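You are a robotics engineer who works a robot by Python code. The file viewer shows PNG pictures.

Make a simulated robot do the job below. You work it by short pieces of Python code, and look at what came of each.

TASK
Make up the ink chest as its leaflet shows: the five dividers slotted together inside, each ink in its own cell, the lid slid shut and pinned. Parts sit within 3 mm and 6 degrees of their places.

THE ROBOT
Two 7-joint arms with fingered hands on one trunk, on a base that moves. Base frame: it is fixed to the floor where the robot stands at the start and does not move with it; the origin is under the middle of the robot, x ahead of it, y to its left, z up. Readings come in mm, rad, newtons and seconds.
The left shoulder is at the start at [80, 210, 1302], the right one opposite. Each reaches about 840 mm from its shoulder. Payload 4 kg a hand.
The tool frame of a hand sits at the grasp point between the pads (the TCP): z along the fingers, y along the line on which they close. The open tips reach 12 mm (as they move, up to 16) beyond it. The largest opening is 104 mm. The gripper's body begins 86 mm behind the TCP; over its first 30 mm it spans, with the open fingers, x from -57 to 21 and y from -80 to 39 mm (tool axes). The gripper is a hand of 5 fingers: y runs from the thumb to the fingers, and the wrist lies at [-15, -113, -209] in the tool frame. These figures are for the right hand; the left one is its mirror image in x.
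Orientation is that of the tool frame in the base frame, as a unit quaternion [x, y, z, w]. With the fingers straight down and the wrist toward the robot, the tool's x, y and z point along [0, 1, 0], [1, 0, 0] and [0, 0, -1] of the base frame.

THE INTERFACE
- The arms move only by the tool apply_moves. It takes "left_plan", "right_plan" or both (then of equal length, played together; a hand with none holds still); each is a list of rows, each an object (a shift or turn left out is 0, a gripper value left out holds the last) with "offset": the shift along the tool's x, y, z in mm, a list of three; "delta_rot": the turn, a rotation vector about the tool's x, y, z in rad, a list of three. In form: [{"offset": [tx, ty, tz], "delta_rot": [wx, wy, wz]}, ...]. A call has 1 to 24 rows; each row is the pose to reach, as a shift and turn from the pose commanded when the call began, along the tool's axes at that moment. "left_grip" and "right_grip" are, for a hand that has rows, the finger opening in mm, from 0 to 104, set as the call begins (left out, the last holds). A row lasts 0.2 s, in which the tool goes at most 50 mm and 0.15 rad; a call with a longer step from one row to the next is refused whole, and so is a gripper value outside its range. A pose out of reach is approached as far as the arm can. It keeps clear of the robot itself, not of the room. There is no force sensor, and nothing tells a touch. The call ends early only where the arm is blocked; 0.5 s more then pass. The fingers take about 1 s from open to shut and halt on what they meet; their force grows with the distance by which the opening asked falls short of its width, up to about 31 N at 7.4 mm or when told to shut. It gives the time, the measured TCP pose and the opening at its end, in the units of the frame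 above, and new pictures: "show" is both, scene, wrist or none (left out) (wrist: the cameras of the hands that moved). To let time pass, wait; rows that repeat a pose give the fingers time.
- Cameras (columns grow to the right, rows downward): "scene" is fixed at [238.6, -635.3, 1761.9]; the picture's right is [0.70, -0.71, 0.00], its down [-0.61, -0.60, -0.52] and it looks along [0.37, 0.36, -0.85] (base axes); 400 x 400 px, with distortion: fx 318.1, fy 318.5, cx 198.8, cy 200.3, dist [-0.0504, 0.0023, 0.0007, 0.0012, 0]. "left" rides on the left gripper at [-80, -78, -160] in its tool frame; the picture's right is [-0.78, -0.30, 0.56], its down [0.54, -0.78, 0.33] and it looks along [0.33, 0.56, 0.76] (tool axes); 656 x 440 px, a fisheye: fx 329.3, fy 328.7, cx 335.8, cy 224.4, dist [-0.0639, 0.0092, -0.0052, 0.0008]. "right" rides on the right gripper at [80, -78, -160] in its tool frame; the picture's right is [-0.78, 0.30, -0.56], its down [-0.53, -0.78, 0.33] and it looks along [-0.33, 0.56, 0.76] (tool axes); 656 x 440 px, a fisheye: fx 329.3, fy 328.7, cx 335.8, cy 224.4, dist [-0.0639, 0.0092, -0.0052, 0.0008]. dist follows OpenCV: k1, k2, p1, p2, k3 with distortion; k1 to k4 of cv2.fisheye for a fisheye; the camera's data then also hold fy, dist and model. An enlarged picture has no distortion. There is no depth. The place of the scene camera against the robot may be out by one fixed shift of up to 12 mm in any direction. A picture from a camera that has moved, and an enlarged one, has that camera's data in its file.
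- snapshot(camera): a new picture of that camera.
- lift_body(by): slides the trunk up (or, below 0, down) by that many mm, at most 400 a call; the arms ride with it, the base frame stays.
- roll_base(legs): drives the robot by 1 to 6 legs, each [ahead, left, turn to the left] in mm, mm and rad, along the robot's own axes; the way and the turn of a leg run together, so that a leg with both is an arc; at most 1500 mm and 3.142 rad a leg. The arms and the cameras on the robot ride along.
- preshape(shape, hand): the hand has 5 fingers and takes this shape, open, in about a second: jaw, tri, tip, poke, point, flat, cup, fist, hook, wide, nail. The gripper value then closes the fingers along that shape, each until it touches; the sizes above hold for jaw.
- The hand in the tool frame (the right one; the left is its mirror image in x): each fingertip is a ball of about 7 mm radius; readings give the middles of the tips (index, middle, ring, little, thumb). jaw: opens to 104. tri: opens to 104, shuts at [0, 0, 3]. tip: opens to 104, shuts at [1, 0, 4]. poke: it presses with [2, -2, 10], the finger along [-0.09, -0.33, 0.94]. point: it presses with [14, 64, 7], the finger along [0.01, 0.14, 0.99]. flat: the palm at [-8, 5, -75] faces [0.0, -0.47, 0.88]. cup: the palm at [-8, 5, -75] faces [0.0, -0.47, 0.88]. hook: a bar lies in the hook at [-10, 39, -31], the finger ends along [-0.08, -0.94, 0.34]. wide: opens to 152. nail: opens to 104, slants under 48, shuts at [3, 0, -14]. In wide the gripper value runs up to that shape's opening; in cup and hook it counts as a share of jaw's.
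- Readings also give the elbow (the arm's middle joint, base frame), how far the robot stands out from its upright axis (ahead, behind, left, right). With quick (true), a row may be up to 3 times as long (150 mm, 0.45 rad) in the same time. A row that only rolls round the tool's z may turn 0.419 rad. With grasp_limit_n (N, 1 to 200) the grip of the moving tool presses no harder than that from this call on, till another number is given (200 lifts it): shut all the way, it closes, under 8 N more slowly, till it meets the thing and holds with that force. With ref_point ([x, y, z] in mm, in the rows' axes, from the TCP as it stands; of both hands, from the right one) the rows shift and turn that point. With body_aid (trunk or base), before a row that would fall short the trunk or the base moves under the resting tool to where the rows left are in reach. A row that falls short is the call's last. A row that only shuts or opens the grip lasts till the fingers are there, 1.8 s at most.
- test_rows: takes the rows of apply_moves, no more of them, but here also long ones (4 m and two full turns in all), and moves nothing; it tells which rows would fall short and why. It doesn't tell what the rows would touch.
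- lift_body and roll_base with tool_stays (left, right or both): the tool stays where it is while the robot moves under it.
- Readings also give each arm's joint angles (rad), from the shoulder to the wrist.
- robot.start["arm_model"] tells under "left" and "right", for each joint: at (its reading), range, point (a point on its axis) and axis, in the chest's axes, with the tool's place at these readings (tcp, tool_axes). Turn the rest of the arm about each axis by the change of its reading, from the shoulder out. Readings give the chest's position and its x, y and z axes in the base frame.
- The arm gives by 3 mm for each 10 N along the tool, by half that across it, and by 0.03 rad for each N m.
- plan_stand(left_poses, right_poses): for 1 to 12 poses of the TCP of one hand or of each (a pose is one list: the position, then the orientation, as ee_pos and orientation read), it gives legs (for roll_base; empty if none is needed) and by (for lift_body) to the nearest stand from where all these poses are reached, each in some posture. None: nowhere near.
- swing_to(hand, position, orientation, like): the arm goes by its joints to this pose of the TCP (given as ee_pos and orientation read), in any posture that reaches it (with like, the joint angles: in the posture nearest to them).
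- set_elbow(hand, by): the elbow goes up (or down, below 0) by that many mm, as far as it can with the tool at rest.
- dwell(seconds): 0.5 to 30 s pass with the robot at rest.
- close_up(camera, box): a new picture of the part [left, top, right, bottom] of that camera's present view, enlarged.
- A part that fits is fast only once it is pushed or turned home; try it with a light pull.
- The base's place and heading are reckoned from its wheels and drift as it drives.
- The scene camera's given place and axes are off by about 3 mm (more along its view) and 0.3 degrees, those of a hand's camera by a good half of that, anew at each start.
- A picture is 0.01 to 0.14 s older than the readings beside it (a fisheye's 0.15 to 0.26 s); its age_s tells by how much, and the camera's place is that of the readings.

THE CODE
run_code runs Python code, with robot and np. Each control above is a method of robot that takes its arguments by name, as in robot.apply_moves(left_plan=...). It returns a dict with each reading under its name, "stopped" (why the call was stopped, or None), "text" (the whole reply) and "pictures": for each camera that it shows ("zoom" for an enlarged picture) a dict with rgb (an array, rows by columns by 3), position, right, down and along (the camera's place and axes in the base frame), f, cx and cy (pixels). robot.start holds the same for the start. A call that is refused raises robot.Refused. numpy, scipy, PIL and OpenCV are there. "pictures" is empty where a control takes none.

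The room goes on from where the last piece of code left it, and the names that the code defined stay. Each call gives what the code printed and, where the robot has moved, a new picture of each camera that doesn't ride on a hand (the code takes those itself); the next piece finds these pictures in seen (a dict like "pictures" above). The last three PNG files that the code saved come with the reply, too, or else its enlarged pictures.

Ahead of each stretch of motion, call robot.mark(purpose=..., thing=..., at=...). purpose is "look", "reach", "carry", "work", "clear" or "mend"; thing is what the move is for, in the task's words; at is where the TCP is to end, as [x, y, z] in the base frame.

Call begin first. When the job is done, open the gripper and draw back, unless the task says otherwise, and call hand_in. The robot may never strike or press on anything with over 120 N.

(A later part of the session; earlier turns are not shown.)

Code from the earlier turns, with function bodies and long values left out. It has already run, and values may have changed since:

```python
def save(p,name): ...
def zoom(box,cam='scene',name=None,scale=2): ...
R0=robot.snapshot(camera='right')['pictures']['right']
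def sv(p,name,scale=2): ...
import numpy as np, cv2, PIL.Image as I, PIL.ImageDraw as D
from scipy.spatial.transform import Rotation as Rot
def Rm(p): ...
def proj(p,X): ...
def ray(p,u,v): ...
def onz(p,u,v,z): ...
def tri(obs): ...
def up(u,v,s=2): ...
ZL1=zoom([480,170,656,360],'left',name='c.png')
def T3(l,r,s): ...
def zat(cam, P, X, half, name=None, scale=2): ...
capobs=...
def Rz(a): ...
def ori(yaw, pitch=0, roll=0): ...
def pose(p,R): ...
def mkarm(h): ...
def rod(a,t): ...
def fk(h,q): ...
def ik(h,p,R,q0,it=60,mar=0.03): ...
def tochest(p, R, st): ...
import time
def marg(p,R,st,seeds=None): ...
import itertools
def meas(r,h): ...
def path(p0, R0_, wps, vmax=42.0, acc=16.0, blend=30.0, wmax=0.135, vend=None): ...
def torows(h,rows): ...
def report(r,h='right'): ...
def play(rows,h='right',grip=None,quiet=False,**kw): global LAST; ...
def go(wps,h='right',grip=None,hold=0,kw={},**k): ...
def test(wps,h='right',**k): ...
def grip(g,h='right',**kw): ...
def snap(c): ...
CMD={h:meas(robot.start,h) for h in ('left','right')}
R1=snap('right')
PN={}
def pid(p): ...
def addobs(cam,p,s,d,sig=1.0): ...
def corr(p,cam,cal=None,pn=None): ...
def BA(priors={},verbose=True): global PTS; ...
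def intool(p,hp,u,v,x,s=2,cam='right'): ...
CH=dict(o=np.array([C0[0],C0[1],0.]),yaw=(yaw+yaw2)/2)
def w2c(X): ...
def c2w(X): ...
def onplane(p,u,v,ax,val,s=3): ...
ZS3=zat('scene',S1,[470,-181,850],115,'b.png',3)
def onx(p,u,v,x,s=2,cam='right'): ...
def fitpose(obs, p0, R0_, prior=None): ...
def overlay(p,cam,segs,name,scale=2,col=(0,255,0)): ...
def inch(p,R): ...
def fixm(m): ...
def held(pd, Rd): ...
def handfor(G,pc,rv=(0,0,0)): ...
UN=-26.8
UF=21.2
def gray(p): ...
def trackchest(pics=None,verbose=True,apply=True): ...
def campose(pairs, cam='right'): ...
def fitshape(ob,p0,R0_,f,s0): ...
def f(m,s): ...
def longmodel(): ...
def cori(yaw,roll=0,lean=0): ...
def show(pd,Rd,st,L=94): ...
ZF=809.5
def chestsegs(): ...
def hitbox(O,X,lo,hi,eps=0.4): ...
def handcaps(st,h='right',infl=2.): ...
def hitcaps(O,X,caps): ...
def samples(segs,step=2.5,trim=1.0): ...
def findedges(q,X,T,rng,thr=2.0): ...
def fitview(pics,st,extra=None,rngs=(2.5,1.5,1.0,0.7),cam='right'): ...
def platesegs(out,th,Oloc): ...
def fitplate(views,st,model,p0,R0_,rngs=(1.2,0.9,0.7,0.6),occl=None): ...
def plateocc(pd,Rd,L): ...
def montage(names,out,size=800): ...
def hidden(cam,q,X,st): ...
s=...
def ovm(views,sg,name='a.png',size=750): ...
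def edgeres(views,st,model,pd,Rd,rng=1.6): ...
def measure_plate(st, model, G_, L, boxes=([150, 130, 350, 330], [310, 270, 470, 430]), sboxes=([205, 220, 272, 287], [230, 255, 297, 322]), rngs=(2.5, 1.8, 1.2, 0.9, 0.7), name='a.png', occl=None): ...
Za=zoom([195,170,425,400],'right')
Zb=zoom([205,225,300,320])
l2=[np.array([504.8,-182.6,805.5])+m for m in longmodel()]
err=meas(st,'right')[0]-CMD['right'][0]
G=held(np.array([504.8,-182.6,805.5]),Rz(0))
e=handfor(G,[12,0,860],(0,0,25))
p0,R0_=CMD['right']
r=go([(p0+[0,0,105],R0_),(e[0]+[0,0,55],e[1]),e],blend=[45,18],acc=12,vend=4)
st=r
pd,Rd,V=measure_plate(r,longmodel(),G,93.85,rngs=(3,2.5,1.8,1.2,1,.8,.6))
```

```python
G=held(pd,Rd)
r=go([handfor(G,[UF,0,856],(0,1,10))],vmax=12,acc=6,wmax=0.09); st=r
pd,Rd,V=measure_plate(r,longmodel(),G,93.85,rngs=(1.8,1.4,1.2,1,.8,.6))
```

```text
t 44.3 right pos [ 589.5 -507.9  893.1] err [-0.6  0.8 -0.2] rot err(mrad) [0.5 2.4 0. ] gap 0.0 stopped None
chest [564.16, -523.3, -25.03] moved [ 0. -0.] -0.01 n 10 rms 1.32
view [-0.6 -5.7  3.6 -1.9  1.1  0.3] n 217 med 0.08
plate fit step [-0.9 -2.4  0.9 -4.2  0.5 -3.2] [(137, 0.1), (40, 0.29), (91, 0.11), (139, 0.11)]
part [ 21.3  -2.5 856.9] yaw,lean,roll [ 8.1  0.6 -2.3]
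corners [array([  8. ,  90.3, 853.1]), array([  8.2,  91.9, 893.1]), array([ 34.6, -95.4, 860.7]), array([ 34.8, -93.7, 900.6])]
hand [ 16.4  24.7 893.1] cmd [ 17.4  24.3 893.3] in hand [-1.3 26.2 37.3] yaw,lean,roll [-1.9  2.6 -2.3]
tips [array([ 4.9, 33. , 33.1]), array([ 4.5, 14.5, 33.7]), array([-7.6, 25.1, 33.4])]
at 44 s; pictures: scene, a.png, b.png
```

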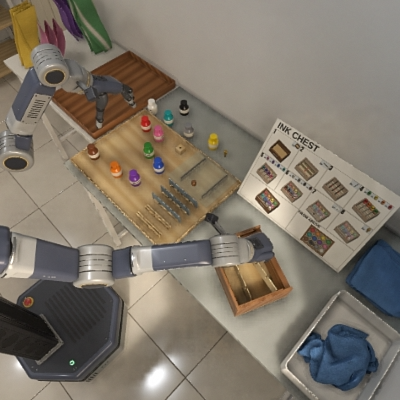

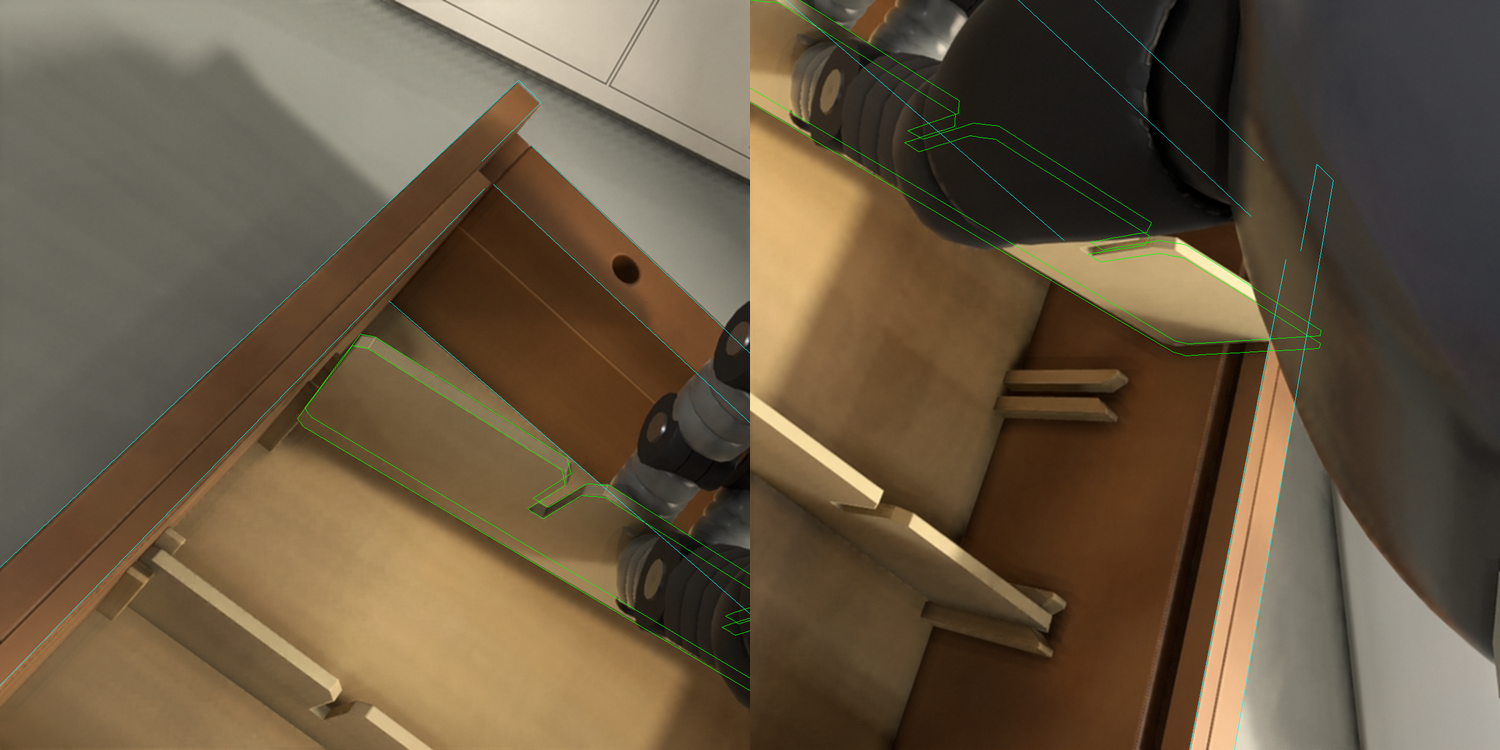

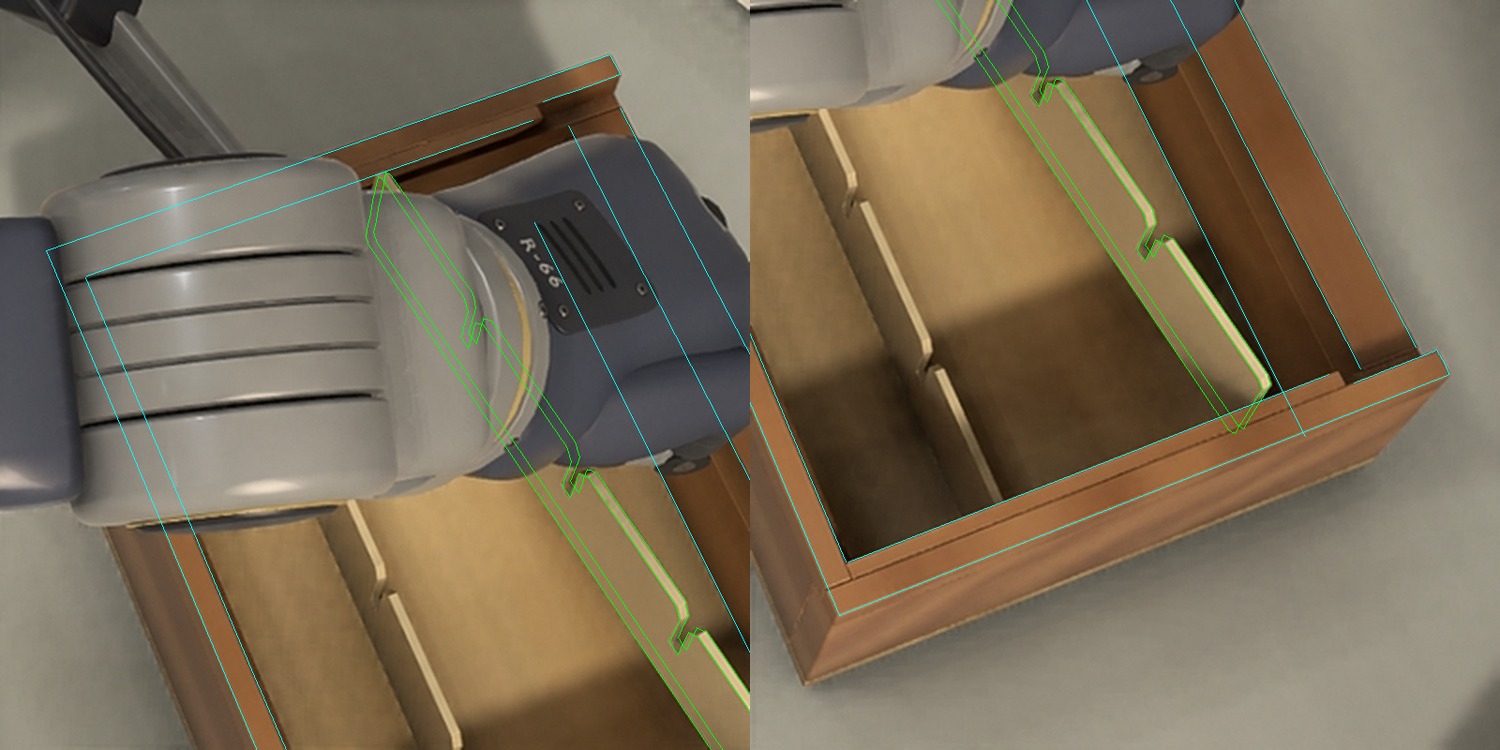

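```python
_gc={}
def logimg(q):
    k=id(q['rgb'])
    if k not in _gc:
        if len(_gc)>24: _gc.clear()
        _gc[k]=(q['rgb'],cv2.GaussianBlur(np.log(q['rgb'].astype(np.float32)+25)*100,(0,0),0.8))
    return _gc[k][1]
s2=s.replace("g=cv2.GaussianBlur(np.log(q['rgb'].astype(np.float32)+25)*100,(0,0),0.8)","g=logimg(q)")
s2=s2.replace("print('plate fit step',x,[(len(r),round(float(np.median(np.abs(r))),2)) for r in res(x,True) if len(r)]); return ps(x)",
"rr=res(x,True); global SCORE; SCORE=[float((np.exp(-0.5*(r/0.3)**2)*w[ok]).sum()) for r,(ok,uv,n,sc,w) in zip(rr,E)]; return ps(x)")
exec(s2)
def fitmulti(V,st,model,p0,R0_,occl=None,n=14,sp=(1.2,1.,1.8),sr=(1.2,2.,1.5)):
    rs=np.random.RandomState(0); out=[]
    for i in range(n):
        d=rs.randn(6)*(i>0); p=p0+R0_.apply(d[:3]*sp); R=R0_*Rot.from_rotvec(d[3:]*sr,degrees=True)
        p,R=fitplate(V,st,model,p,R,rngs=(2,1.4,1,.7,.6),occl=occl); out.append((sum(SCORE),p,R,np.round(SCORE)))
    out.sort(key=lambda o:-o[0])
    for o in out[:4]: print('  score',o[3],w2c(o[1]),(Rz(-CH['yaw'])*o[2]).as_euler('ZYX',degrees=True))
    return out[0][1],out[0][2]
def measure_plate(st,model,G_,L,boxes=([150,130,350,330],[310,270,470,430]),sboxes=([205,220,272,287],[230,255,297,322]),occl=None,pics=(1,3),**k):
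    Rp=CMD['right'][1]*G_[1].inv(); pp=CMD['right'][0]-Rp.apply(G_[0])
    ZR=[zoom(b,'right') for b in boxes]; ZS=[zoom(b) for b in sboxes]; trackchest(ZS)
    PN[pid(ZR[0])]=np.array([-2,-4,2,-1,1,1.]); fitview(ZR,st,plateocc(pp,Rp,L),rngs=(3,2,1.5,1,.7))
    V=[('right',z) for z in ZR]+[('scene',z) for z in ZS]
    pp,Rp=fitmulti(V,st,model,pp,Rp,occl=occl,**k); show(pp,Rp,st,L)
    ovm(V,[pp+Rp.apply(m) for m in model],'a.png',500); return pp,Rp,V
t=time.time()
Rp=CMD['right'][1]*G[1].inv(); pp=CMD['right'][0]-Rp.apply(G[0])
pd,Rd=fitmulti(V,st,longmodel(),pp,Rp); show(pd,Rd,st,93.85); print(time.time()-t)
ovm(V[:2],[pd+Rd.apply(m) for m in longmodel()],'a.png',700)
```

```text
score [120.  13.  81. 120.] [ 21.3  -2.5 857. ] [ 8.2  0.6 -2.2]
  score [ 89.  35.  80. 111.] [ 20.5  -1.  858.5] [ 8.   0.4 -2.9]
  score [ 98.  16.  76. 115.] [ 21.4  -1.2 855.8] [ 8.9  0.5 -0.4]
  score [100.  16.  75. 113.] [ 21.5  -1.3 855.8] [ 8.9  0.6 -0.4]
part [ 21.3  -2.5 857. ] yaw,lean,roll [ 8.2  0.6 -2.2]
corners [array([  7.9,  90.3, 853.4]), array([  8. ,  91.9, 893.3]), array([ 34.7, -95.3, 860.6]), array([ 34.8, -93.7, 900.6])]
hand [ 16.4  24.7 893.1] cmd [ 17.4  24.3 893.3] in hand [-1.3 26.2 37.1] yaw,lean,roll [-1.9  2.5 -2.2]
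tips [array([ 5., 33., 33.]), array([ 4.6, 14.5, 33.5]), array([-7.6, 25.1, 33.2])]
4.032137870788574
at 44 s; pictures: a.png
```

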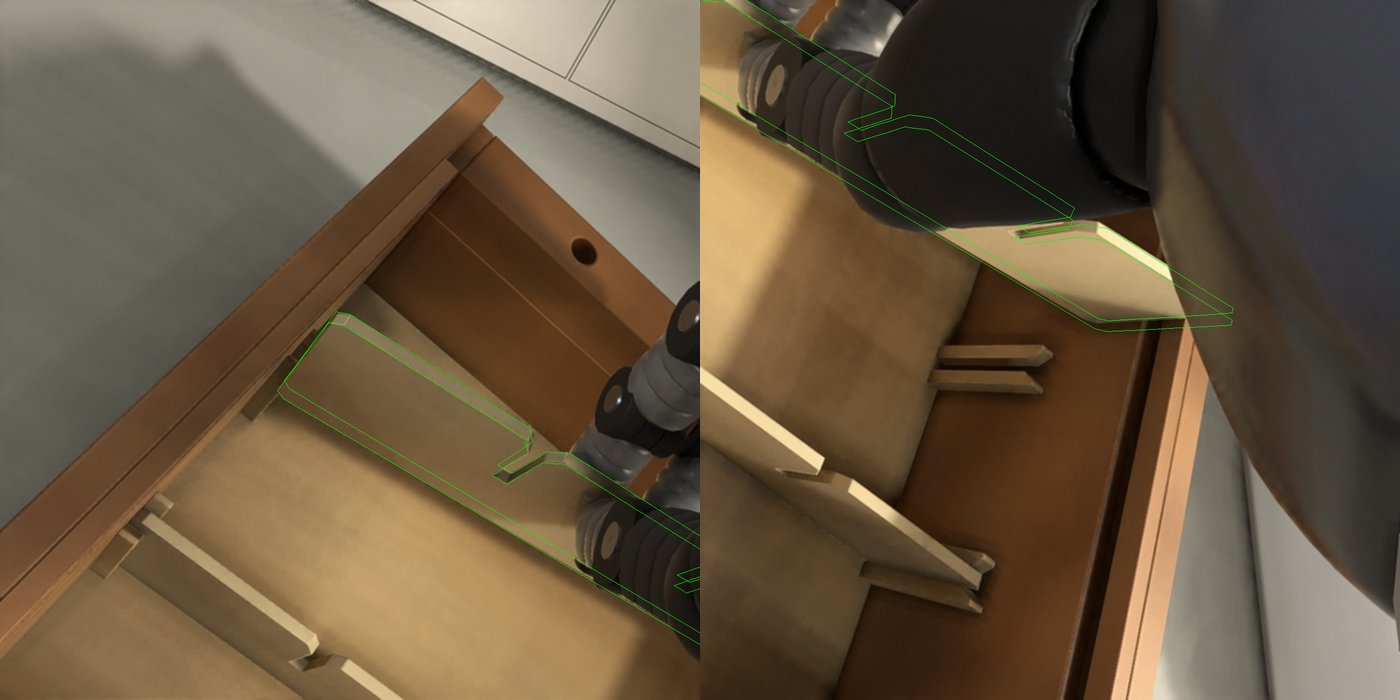

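```python
sg=[c2w(m+[UN,0,ZF]) for m in longmodel()]+[(c2w(s),(0,255,255)) for s in chestsegs()]
for u in (UN,UF):
  for sv_ in (1,-1):
    sg.append((c2w([(u-4.5,94.4*sv_,850),(u-4.5,94.4*sv_,ZF),(u+4.5,94.4*sv_,ZF),(u+4.5,94.4*sv_,850)]),(255,0,255)))
overlay(V[1][1],'right',sg,'a.png',2); overlay(V[0][1],'right',sg,'b.png',2)
```

```text
at 44 s; pictures: a.png, b.png
```

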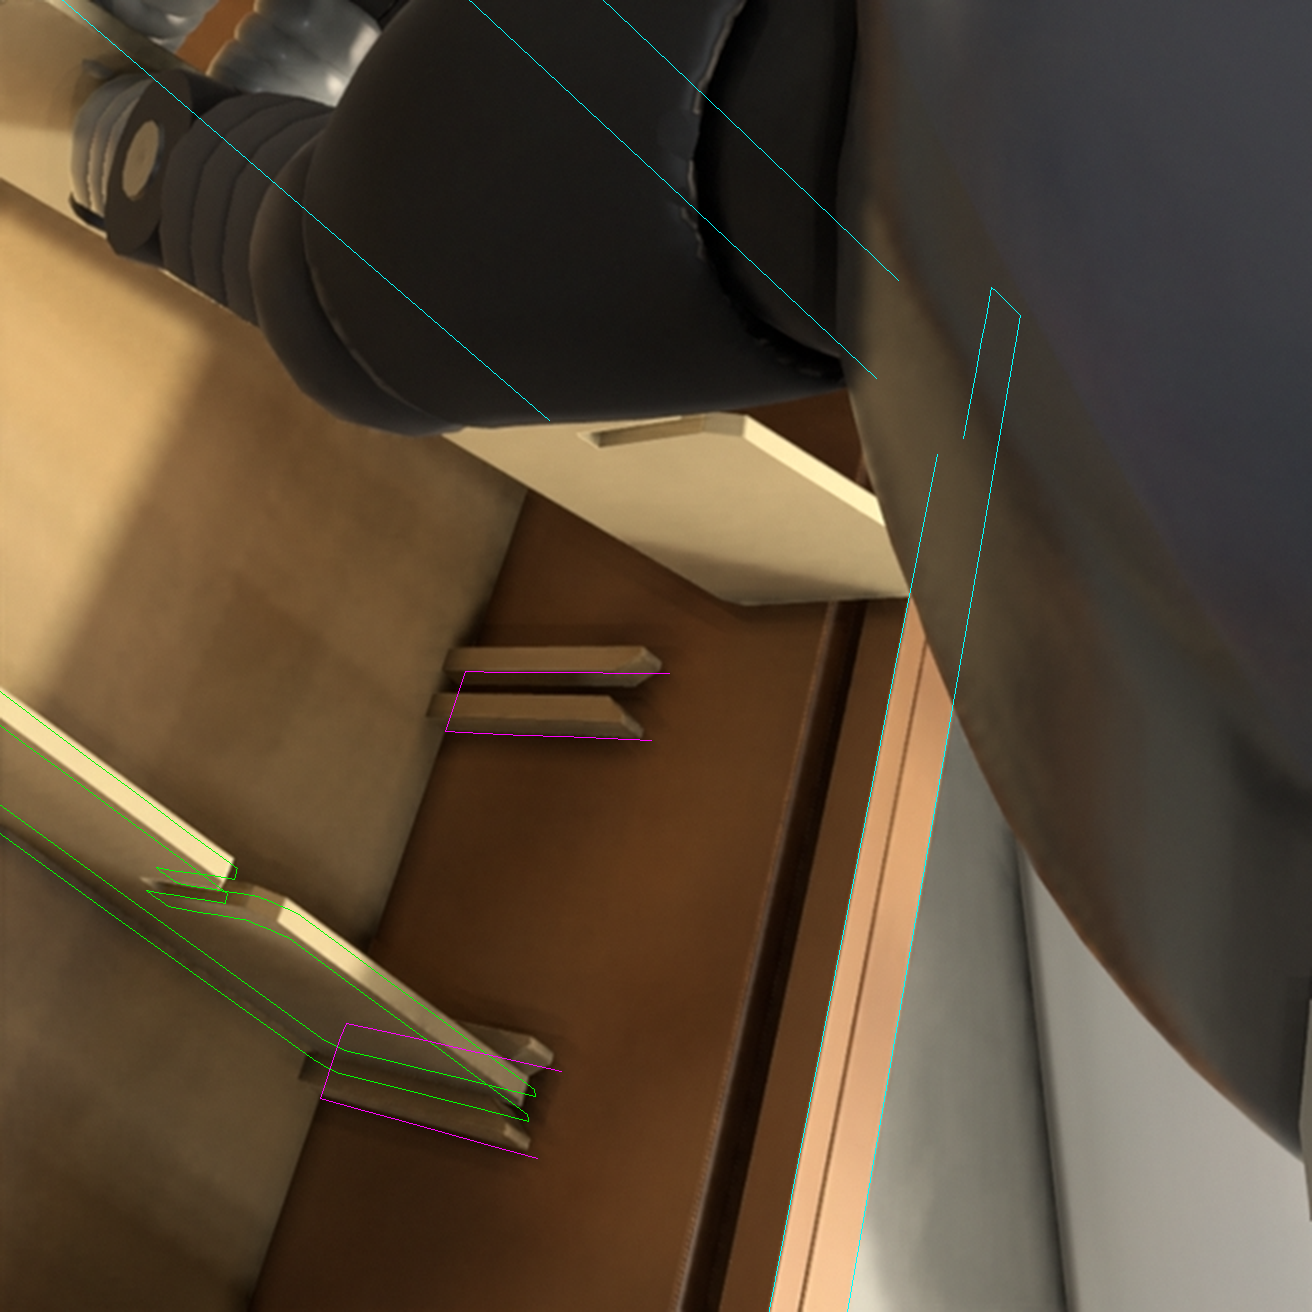

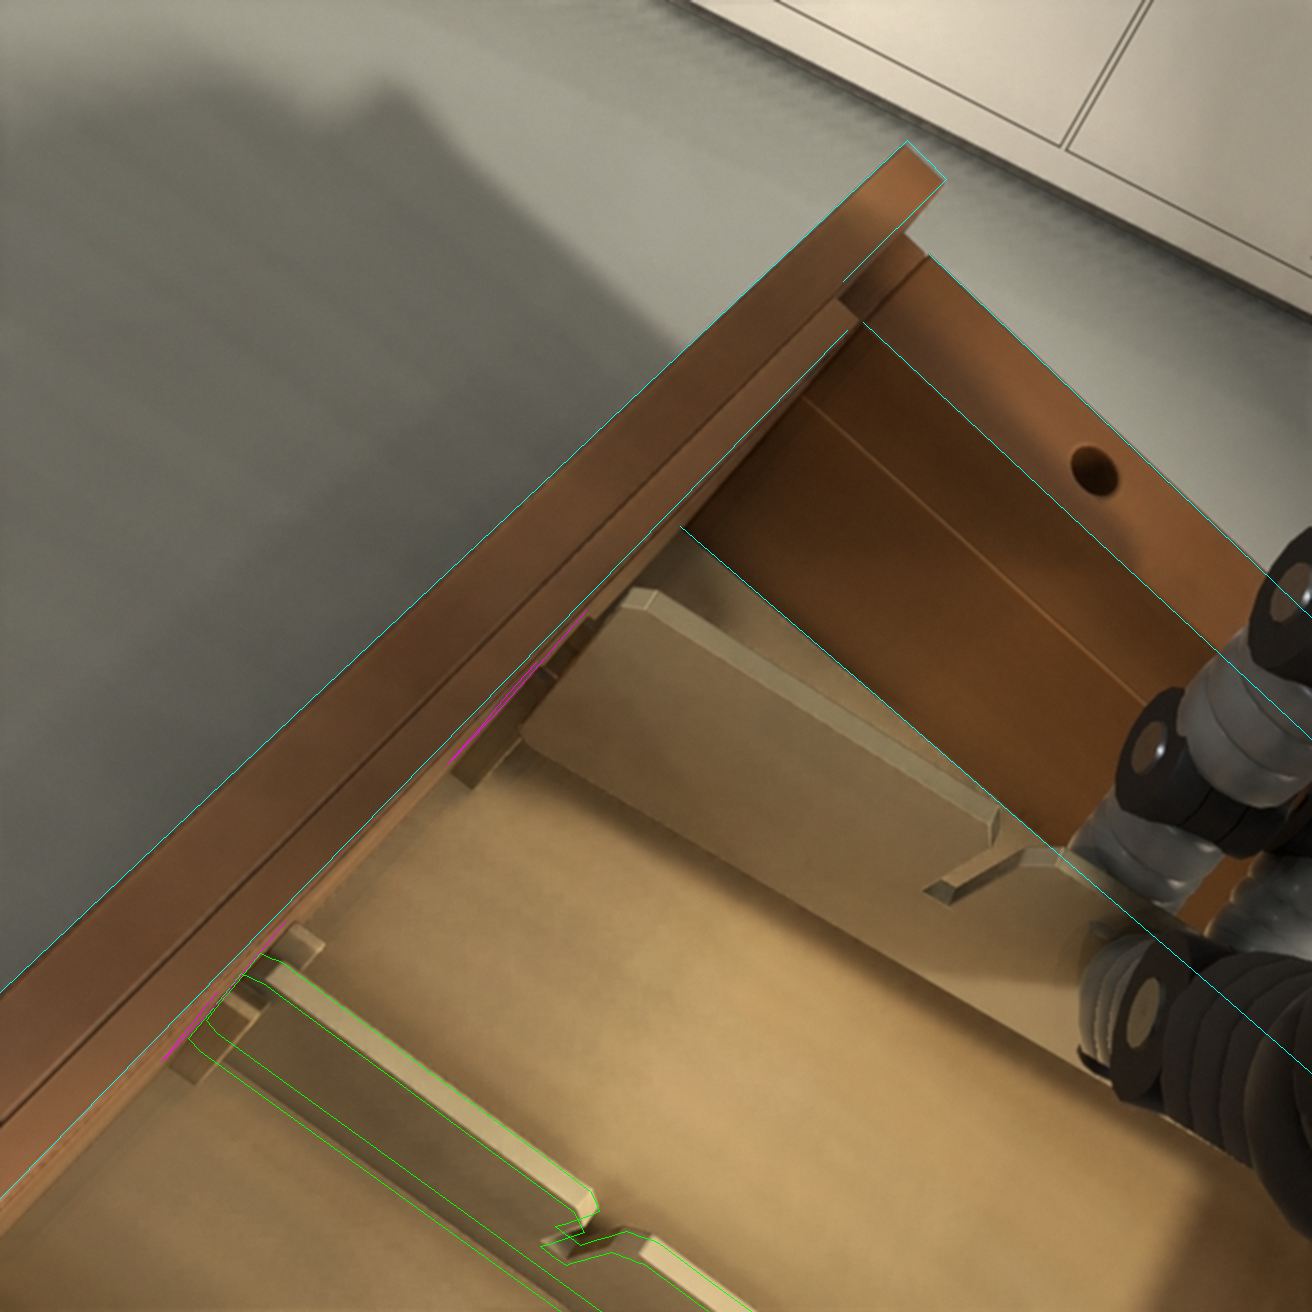

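```python
SEATED=[(np.array([UN,0,ZF]),Rz(0),longmodel(),94)]
_cs=chestsegs
def viewsegs(O):
    S=_cs(); Oc=w2c(O)
    for p_,R_,m,L in SEATED:
        out=[(a,h) for t,a,h in m[0]]
        for a,b in platesegs(out,1.3,R_.inv().apply(Oc-p_)):
            if a[2]>30 and b[2]>30 or (abs(a[1])<60 and abs(b[1])<60): S.append(np.array([p_+R_.apply(a),p_+R_.apply(b)]))
    for s_ in (1,-1): S.append(np.array([(-72,94.4*s_,ZF),(67,94.4*s_,ZF)]))
    return S
def seatedocc(O,X):
    o=np.zeros(len(X),bool)
    for p_,R_,m,L in SEATED: o|=hitbox(R_.inv().apply(w2c(O)-p_),R_.inv().apply(w2c(X)-p_),[-1.3,-L,0],[1.3,L,40],0.5)
    return o
s3=s2.replace("Pc,Tc=samples(chestsegs());","Pc,Tc=samples(viewsegs(pics[0]['position']));").replace("if extra is not None: vis&=~extra(O,X)","vis&=~seatedocc(O,X)\n    if extra is not None: vis&=~extra(O,X)")
exec(s3)
ZR=[V[0][1],V[1][1]]
fitview(ZR,st,plateocc(pd,Rd,94),rngs=(2,1.5,1.2,1,.7))
edgeres(V[:2],st,longmodel(),c2w([UN,0,ZF]),Rz(CH['yaw']))
pd,Rd=fitmulti(V,st,longmodel(),pp,Rp); show(pd,Rd,st,93.85)
edgeres(V,st,longmodel(),pd,Rd)
ovm(V[:2],[pd+Rd.apply(m) for m in longmodel()]+[c2w(m+[UN,0,ZF]) for m in longmodel()],'a.png',800)
```

```text
view [-2.  -7.2  0.8 -2.1  1.8 -0.4] n 403 med 0.11
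right [-1. 92. 40.] [-1. 53. 40.] outward 0.03 px/mm 1.3 26
right [ 1. 92. 40.] [ 1. 53. 40.] outward -0.39 px/mm 1.4 26
right [-1. 50. 36.] [-1. 50. 20.] outward -0.48 px/mm 3.6 10
right [-1. 46. 20.] [-1. 46. 36.] outward 0.64 px/mm 3.5 10
right [ 1. 43. 40.] [ 1.  5. 40.] outward -0.36 px/mm 1.3 5
right [ -1. -92.   0.] [-1. 92.  0.] outward -1.80 px/mm 0.9 32
right [-1. -5. 40.] [ -1. -43.  40.] outward -0.00 px/mm 1.3 20
right [ 1. -5. 40.] [  1. -43.  40.] outward -0.05 px/mm 1.3 21
right [ -1. -46.  36.] [ -1. -46.  20.] outward -1.53 px/mm 1.8 10
right [ -1. -50.  20.] [ -1. -50.  36.] outward 1.86 px/mm 1.7 10
right [ -1. -53.  40.] [ -1. -92.  40.] outward 0.09 px/mm 1.2 26
right [  1. -53.  40.] [  1. -92.  40.] outward 0.04 px/mm 1.3 26
right [ -1. -92.   0.] [-1. 92.  0.] outward -1.39 px/mm 1.0 35
  score [127.  43.  77. 113.] [ 21.6  -2.1 855.6] [ 8.7  0.6 -1.3]
  score [120.  30.  86. 122.] [ 21.2  -2.3 856.6] [ 8.4  0.6 -1.9]
  score [122.  24.  82. 121.] [ 21.3  -2.4 856.5] [ 8.4  0.6 -2. ]
  score [ 95.  45.  78. 120.] [ 21.3  -1.7 856.1] [ 8.8  0.6 -1.1]
part [ 21.6  -2.1 855.6] yaw,lean,roll [ 8.7  0.6 -1.3]
corners [array([  7.4,  90.7, 853.5]), array([  7.7,  91.6, 893.5]), array([ 35.7, -94.8, 857.6]), array([ 36. , -93.9, 897.6])]
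hand [ 16.4  24.7 893.1] cmd [ 17.4  24.3 893.3] in hand [-1.4 26.4 38.1] yaw,lean,roll [-1.4  2.6 -1.3]
tips [array([ 4.9, 33.1, 33.9]), array([ 4.3, 14.6, 34.7]), array([-7.7, 25.3, 34.2])]
right [-1. 94.  2.] [-1. 94. 38.] outward 0.01 px/mm 5.0 24
right [ 1. 94.  2.] [ 1. 94. 38.] outward -0.20 px/mm 5.0 24
right [-1. 92. 40.] [-1. 53. 40.] outward -0.04 px/mm 2.5 26
right [ 1. 92. 40.] [ 1. 53. 40.] outward -0.21 px/mm 2.5 24
right [-1. 46. 20.] [-1. 46. 36.] outward 1.53 px/mm 3.9 10
right [ -1. -92.   0.] [-1. 92.  0.] outward -0.21 px/mm 1.7 47
right [ -1. -53.  40.] [ -1. -92.  40.] outward 0.15 px/mm 2.2 6
right [ -1. -92.   0.] [-1. 92.  0.] outward -0.21 px/mm 1.9 27
scene [-1. -2. 20.] [-1. -2. 36.] outward 0.60 px/mm 1.7 4
scene [-1. -5. 40.] [ -1. -43.  40.] outward -0.15 px/mm 0.7 19
scene [ 1. -5. 40.] [  1. -43.  40.] outward -0.15 px/mm 0.7 18
scene [ -1. -46.  36.] [ -1. -46.  20.] outward 0.46 px/mm 1.9 10
scene [ -1. -50.  20.] [ -1. -50.  36.] outward 0.58 px/mm 1.9 10
scene [ -1. -53.  40.] [ -1. -92.  40.] outward -0.04 px/mm 0.7 9
scene [  1. -53.  40.] [  1. -92.  40.] outward 0.30 px/mm 0.7 7
scene [ -1. -92.   0.] [-1. 92.  0.] outward 0.06 px/mm 0.7 45
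scene [-1. -2. 20.] [-1. -2. 36.] outward 0.59 px/mm 1.7 4
scene [-1. -5. 40.] [ -1. -43.  40.] outward -0.21 px/mm 0.7 19
scene [ 1. -5. 40.] [  1. -43.  40.] outward -0.21 px/mm 0.7 18
scene [ -1. -46.  36.] [ -1. -46.  20.] outward 0.51 px/mm 1.9 10
scene [ -1. -50.  20.] [ -1. -50.  36.] outward 0.57 px/mm 1.9 10
scene [ -1. -53.  40.] [ -1. -92.  40.] outward -0.10 px/mm 0.7 26
scene [  1. -53.  40.] [  1. -92.  40.] outward 0.24 px/mm 0.7 26
scene [ -1. -94.  38.] [ -1. -94.   2.] outward 0.27 px/mm 2.1 6
scene [  1. -94.  38.] [  1. -94.   2.] outward -0.50 px/mm 2.1 6
scene [ -1. -92.   0.] [-1. 92.  0.] outward 0.37 px/mm 0.7 60
at 44 s; pictures: a.png
```

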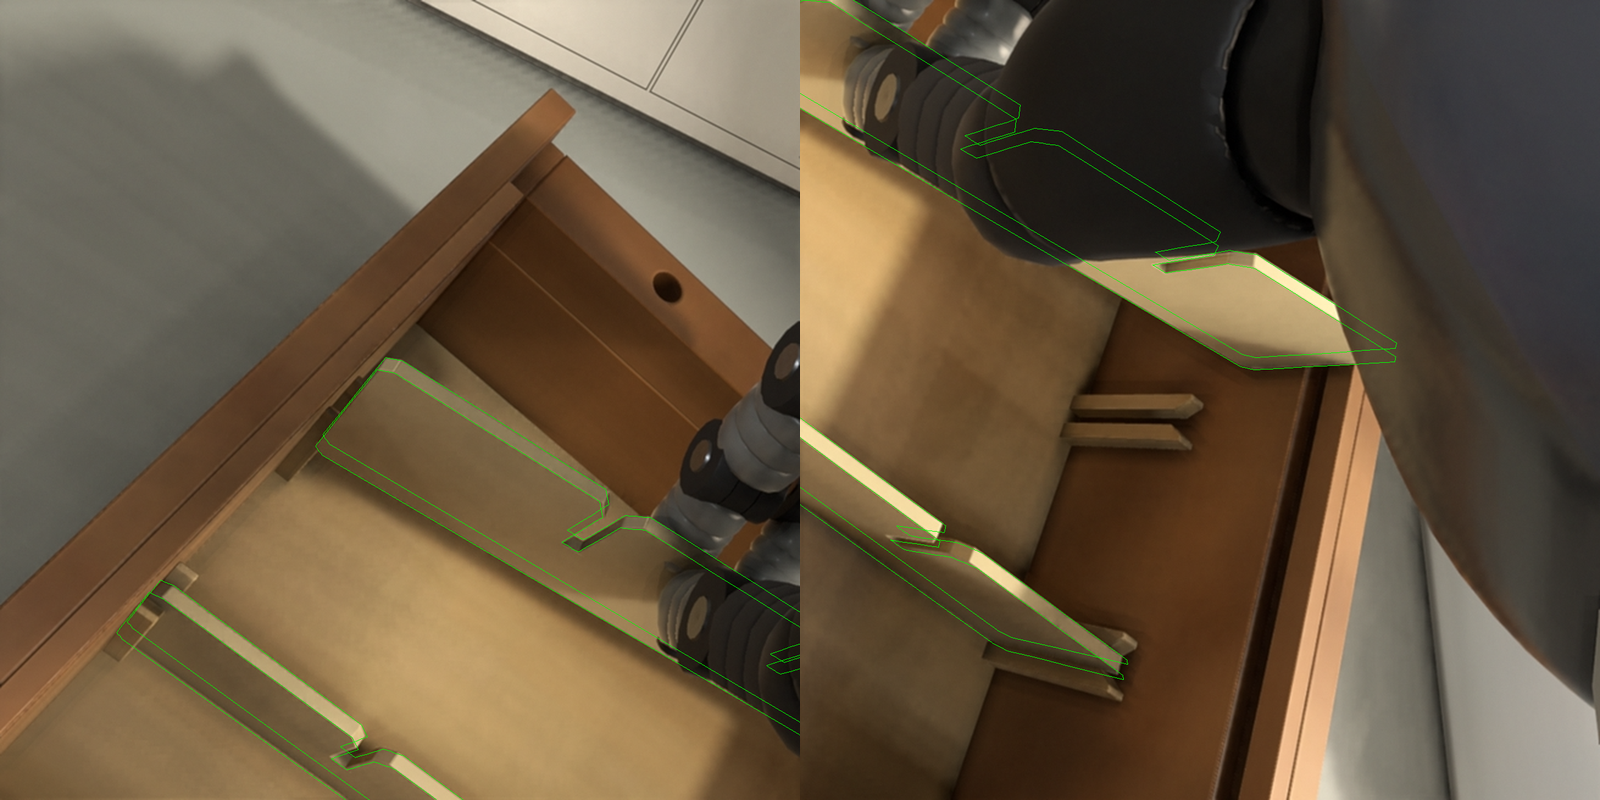

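```python
G=held(pd,Rd)
r=go([handfor(G,[UF,0,855.5],(0,0.5,7)),handfor(G,[UF,0,854],(0,0.5,0))],vmax=8,acc=5,wmax=0.06,blend=0.5); st=r
pd,Rd,V=measure_plate(r,longmodel(),G,93.85)
```

```text
t 45.7 right pos [ 592.4 -507.5  891.6] err [-1.7  1.2 -0.7] rot err(mrad) [ 1.  -2.8  2.6] gap 0.0 stopped None
chest [564.1, -523.24, -25.0] moved [-0.1  0. ] 0.02 n 9 rms 0.14
view [-4.2 -7.5 -0.2 -2.1  2.4  1.1] n 320 med 0.07
  score [ 91.  30.  99. 125.] [ 19.6  -1.2 854.7] [-0.8  0.5 -0.9]
  score [ 82.  35.  99. 125.] [ 19.6  -1.1 854.6] [-0.8  0.5 -0.8]
  score [ 82.  28.  98. 127.] [ 19.5  -1.  854.8] [-0.7  0.5 -0.7]
  score [ 85.  27.  96. 124.] [ 19.5  -1.1 854.7] [-0.8  0.5 -0.8]
part [ 19.6  -1.2 854.7] yaw,lean,roll [-0.8  0.5 -0.9]
corners [array([ 20.9,  92.6, 853.1]), array([ 21.3,  93.2, 893.1]), array([ 18.2, -95.1, 856.2]), array([ 18.6, -94.4, 896.2])]
hand [ 19.   26.2 891.6] cmd [ 21.   25.8 892.3] in hand [-1.3 26.9 37.4] yaw,lean,roll [-2.4  2.9 -2.4]
tips [array([ 4.9, 33.8, 33.3]), array([ 4.6, 15.2, 33.8]), array([-7.6, 25.8, 33.4])]
at 46 s; pictures: scene, a.png
```

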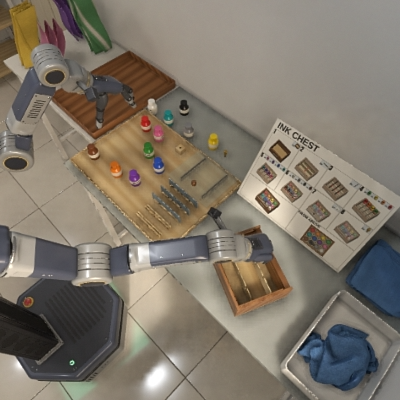

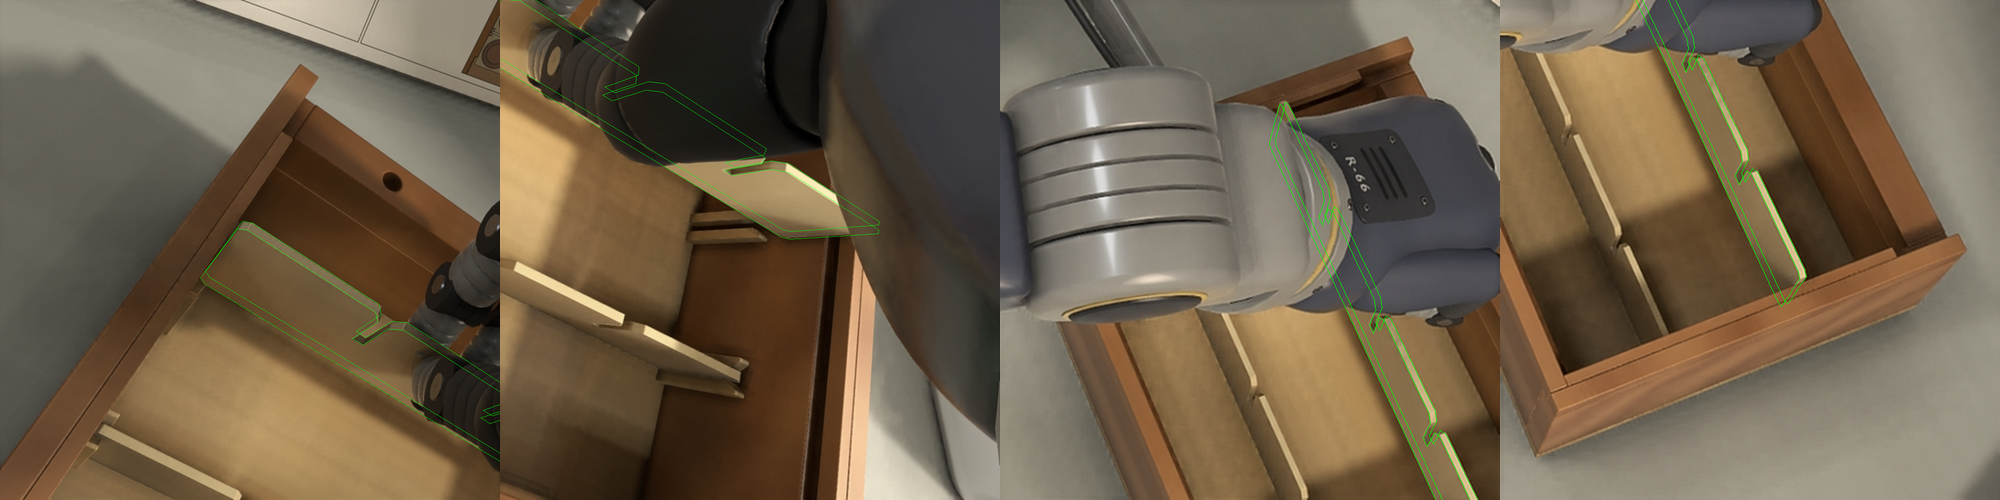

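```python
G=held(pd,Rd)
r=go([handfor(G,[UF,-0.2,853.5],(0,0,0)),handfor(G,[UF,-0.2,836],(0,0,0))],vmax=5,acc=3,wmax=0.03,blend=0.5); st=r
pd,Rd,V=measure_plate(r,longmodel(),G,93.85)
```

```text
t 47.2 right pos [ 594.4 -508.8  875.3] err [-0.7 -0.1  1.2] rot err(mrad) [-1.7  3.7 -4.5] gap 0.0 stopped None
chest [564.11, -523.25, -25.01] moved [ 0. -0.] -0.0 n 9 rms 0.13
view [-3.7 -9.3  2.5 -1.4  2.  -0.3] n 341 med 0.07
  score [ 97.  39.  93. 112.] [ 21.   -0.4 839.5] [-0.3  0.  -0.3]
  score [ 85.  40.  89. 111.] [ 20.9  -0.6 839.6] [-0.4  0.1 -0.5]
  score [ 85.  34.  89. 110.] [ 21.   -0.6 839.5] [-0.4  0.1 -0.4]
  score [ 81.  31.  91. 113.] [ 21.   -0.5 839.5] [-0.3  0.1 -0.4]
part [ 21.   -0.4 839.5] yaw,lean,roll [-0.3  0.  -0.3]
corners [array([ 21.5,  93.5, 838.9]), array([ 21.6,  93.7, 878.9]), array([ 20.5, -94.2, 840. ]), array([ 20.5, -94. , 880. ])]
hand [ 21.3  25.9 875.3] cmd [ 21.9  26.3 874.1] in hand [ 0.2 26.1 36. ] yaw,lean,roll [-2.3  2.6 -2.4]
tips [array([ 6.4, 33. , 31.9]), array([ 6.2, 17.5, 33.2]), array([-5.4, 26.1, 33.3])]
at 47 s; pictures: scene, a.png
```

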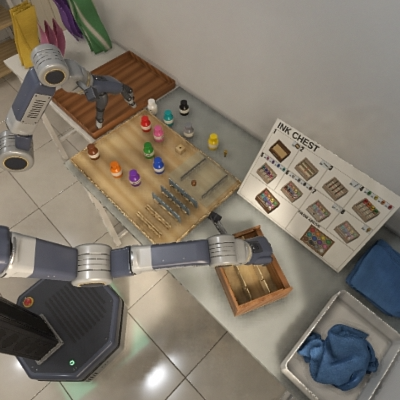

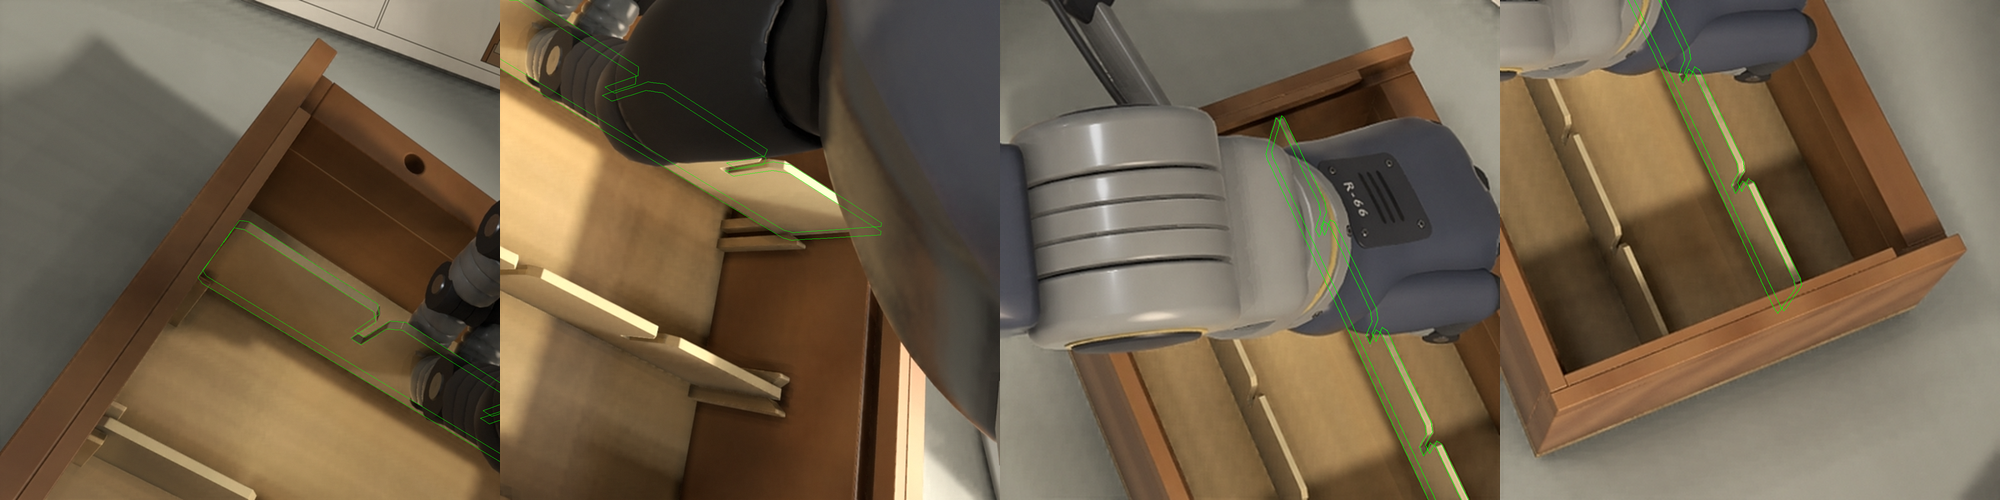

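```python
G=held(pd,Rd)
r=go([handfor(G,[UF,-0.3,808.8],(0,0,0))],vmax=7,acc=4,wmax=0.03)
Za=zoom([310,270,470,430],'right'); sv(Za,'a.png',1)
trackchest()
```

```text
t 48.7 right pos [ 592.8 -507.7  844.7] err [-2.2  1.2  1.1] rot err(mrad) [ 0.9  2.4 -2.8] gap 0.0 stopped None
chest [564.55, -522.51, -24.78] moved [0.1 0.9] 0.23 n 10 rms 0.06
at 49 s; pictures: scene, a.png
```

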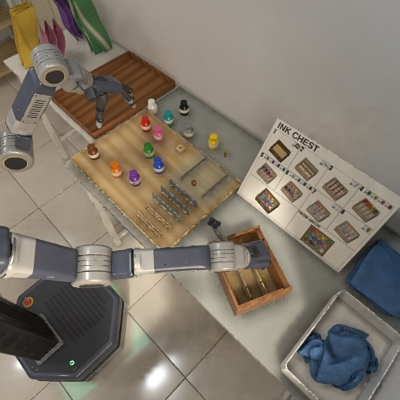

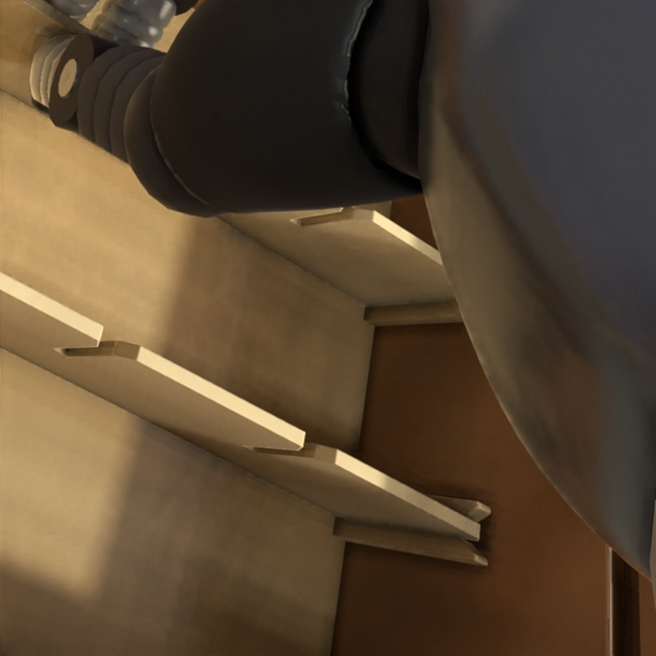

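```python
ZTOPT=866.3; ZTOPB=863.3
bot={k:onz(corr(p,'scene'),*up(u,v,3),ZTOPT if t else ZTOPB) for k,(p,u,v,t) in capobs.items()}
for k in bot: print(k,bot[k])
res=[]
for x,y,hd,z in itertools.product((170,210,250),(-20,30,80),(0,15),(1250,1300)):
    st_=(x,y,hd,z); sh=np.array([x,y,0])+Rz(hd).apply([77,-209,0]); ms={}
    for nm,p,yaw in [('b1hi',[545,-182,940],0),('g',c2w([-50,72,930]),-70),('r',c2w([-50,-72,930]),20),('k',c2w([45,-72,870]),-25),('x',c2w([-3,-48,845]),-115),('x2',c2w([45,-24,868]),-115),('or',bot['orange']+[0,0,70],10),('pu',bot['purple']+[0,0,70],0)]:
        ms[nm]=marg(p,ori(yaw),st_)[0]
    for k in ('black','white'):
        d=bot[k]-sh; ms[k]=marg(bot[k],ori(np.degrees(np.arctan2(d[1],d[0]))),st_)[0]
    res.append((round(min(ms.values()),2),st_,{k:round(float(v),2) for k,v in ms.items()}))
res.sort(key=lambda r:-r[0])
for r_ in res[:10]: print(r_)
```

```text
white [828.8 215.5 863.3]
black [918.3 116.3 863.3]
teal [832.3 118.4 863.3]
red [745.  157.5 866.3]
pink [745.6  81.1 866.3]
grey [839.9   9.1 863.3]
green [662.7  44.4 866.3]
brown [510.7 190.4 866.3]
orange [520.4  60.9 866.3]
purple [544.6 -16.4 866.3]
blue [641.2 -37.  866.3]
yellow [865.7 -99.3 863.3]
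(0.22, (170, 80, 15, 1300), {'b1hi': 0.32, 'g': 0.71, 'r': 0.24, 'k': 0.69, 'x': 0.93, 'x2': 0.8, 'or': 0.34, 'pu': 0.29, 'black': 0.22, 'white': 0.63})
(0.2, (250, 80, 0, 1300), {'b1hi': 0.22, 'g': 0.65, 'r': 0.2, 'k': 0.75, 'x': 1.02, 'x2': 0.95, 'or': 0.36, 'pu': 0.27, 'black': 0.43, 'white': 0.7})
(0.19, (210, 80, 0, 1250), {'b1hi': 0.2, 'g': 0.54, 'r': 0.22, 'k': 0.69, 'x': 0.91, 'x2': 0.85, 'or': 0.32, 'pu': 0.25, 'black': 0.19, 'white': 0.6})
(0.17, (210, 80, 15, 1300), {'b1hi': 0.24, 'g': 0.68, 'r': 0.17, 'k': 0.67, 'x': 1.05, 'x2': 0.96, 'or': 0.28, 'pu': 0.21, 'black': 0.62, 'white': 0.86})
(0.14, (170, 80, 15, 1250), {'b1hi': 0.21, 'g': 0.59, 'r': 0.14, 'k': 0.72, 'x': 0.96, 'x2': 0.89, 'or': 0.24, 'pu': 0.18, 'black': 0.45, 'white': 0.78})
(0.12, (250, 30, 0, 1300), {'b1hi': 0.18, 'g': 0.53, 'r': 0.12, 'k': 0.69, 'x': 0.91, 'x2': 0.89, 'or': 0.42, 'pu': 0.37, 'black': 0.16, 'white': 0.45})
(0.11, (250, 80, 15, 1300), {'b1hi': 0.19, 'g': 0.63, 'r': 0.11, 'k': 0.63, 'x': 1.04, 'x2': 1.02, 'or': 0.25, 'pu': 0.16, 'black': 0.87, 'white': 1.05})
(0.1, (250, 80, 0, 1250), {'b1hi': 0.1, 'g': 0.5, 'r': 0.14, 'k': 0.62, 'x': 0.92, 'x2': 0.87, 'or': 0.25, 'pu': 0.16, 'black': 0.61, 'white': 0.84})
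(0.07, (210, 80, 15, 1250), {'b1hi': 0.12, 'g': 0.54, 'r': 0.07, 'k': 0.65, 'x': 0.96, 'x2': 0.91, 'or': 0.17, 'pu': 0.08, 'black': 0.77, 'white': 0.97})
(0.06, (210, 30, 15, 1300), {'b1hi': 0.18, 'g': 0.57, 'r': 0.06, 'k': 0.69, 'x': 0.95, 'x2': 0.93, 'or': 0.4, 'pu': 0.3, 'black': 0.45, 'white': 0.67})
at 49 s; pictures: none, as the robot has not moved
```

```python
print('leg foot',onz(corr(R0,'right'),*up(122,465),0),onz(corr(R1,'right'),*up(145,540),0),onz(corr(ZS3,'scene'),*up(90,1060,3),0))
print('base outline',[onz(corr(ZL1,'left'),*up(*q),260) for q in [(502,775),(535,597),(690,558),(990,708),(1283,1070)]])
p0,R0_=CMD['right']
robot.mark(purpose='clear',thing='second long divider',at=(p0+[0,0,80]).tolist())
r=play([(p0,R0_)]*2,grip=8)
robot.mark(purpose='reach',thing='first cross divider',at=[545.5,-182.8,842])
rr=path(p0,R0_,[(p0+[0,0,85],R0_),([545.5,-182.8,930],ori(0)),([545.5,-182.8,905],ori(0))],blend=[25,25],acc=14)
pl,Rl=CMD['left']; wl=[([470,200,1125],ori(0)),([385,350,1070],ori(5))]
for vm in np.arange(45,10,-0.5):
    rl=path(pl,Rl,wl,vmax=vm,acc=14,blend=80)
    if len(rl)>=len(rr): break
rl=rl[:len(rr)] if len(rl)==len(rr) else rl
n=max(len(rl),len(rr)); rl+=[rl[-1]]*(n-len(rl)); rr+=[rr[-1]]*(n-len(rr)); print(n)
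print(robot.test_rows(left_plan=torows('left',rl),right_plan=torows('right',rr))['text'])
```

```text
leg foot [433.5 233.4   0. ] [438.1 230.9   0. ] [428.6 227.6   0. ]
base outline [array([116.5, 226.1, 260. ]), array([269.9,  80.3, 260. ]), array([ 268.7, -107.1,  260. ]), array([ 111.1, -250.7,  260. ]), array([ -93.9, -241.1,  260. ])]
t 50.2 right pos [ 593.6 -510.2  843. ] err [-1.4 -1.3 -0.6] rot err(mrad) [ 0.9  2.4 -2.8] gap 6.9 stopped None
13
every row is in reach
left fingertips at the last pose, as now bent (base frame): [[442.0, 349.0, 1068.0], [441.0, 366.0, 1067.0], [441.0, 383.0, 1071.0], [436.0, 398.0, 1090.0], [325.0, 345.0, 1068.0]]
right fingertips at the last pose, as now bent (base frame): [[556.0, -174.0, 901.0], [555.0, -191.0, 902.0], [539.0, -207.0, 964.0], [536.0, -218.0, 970.0], [533.0, -183.0, 902.0]]
at 50 s; pictures: scene
```

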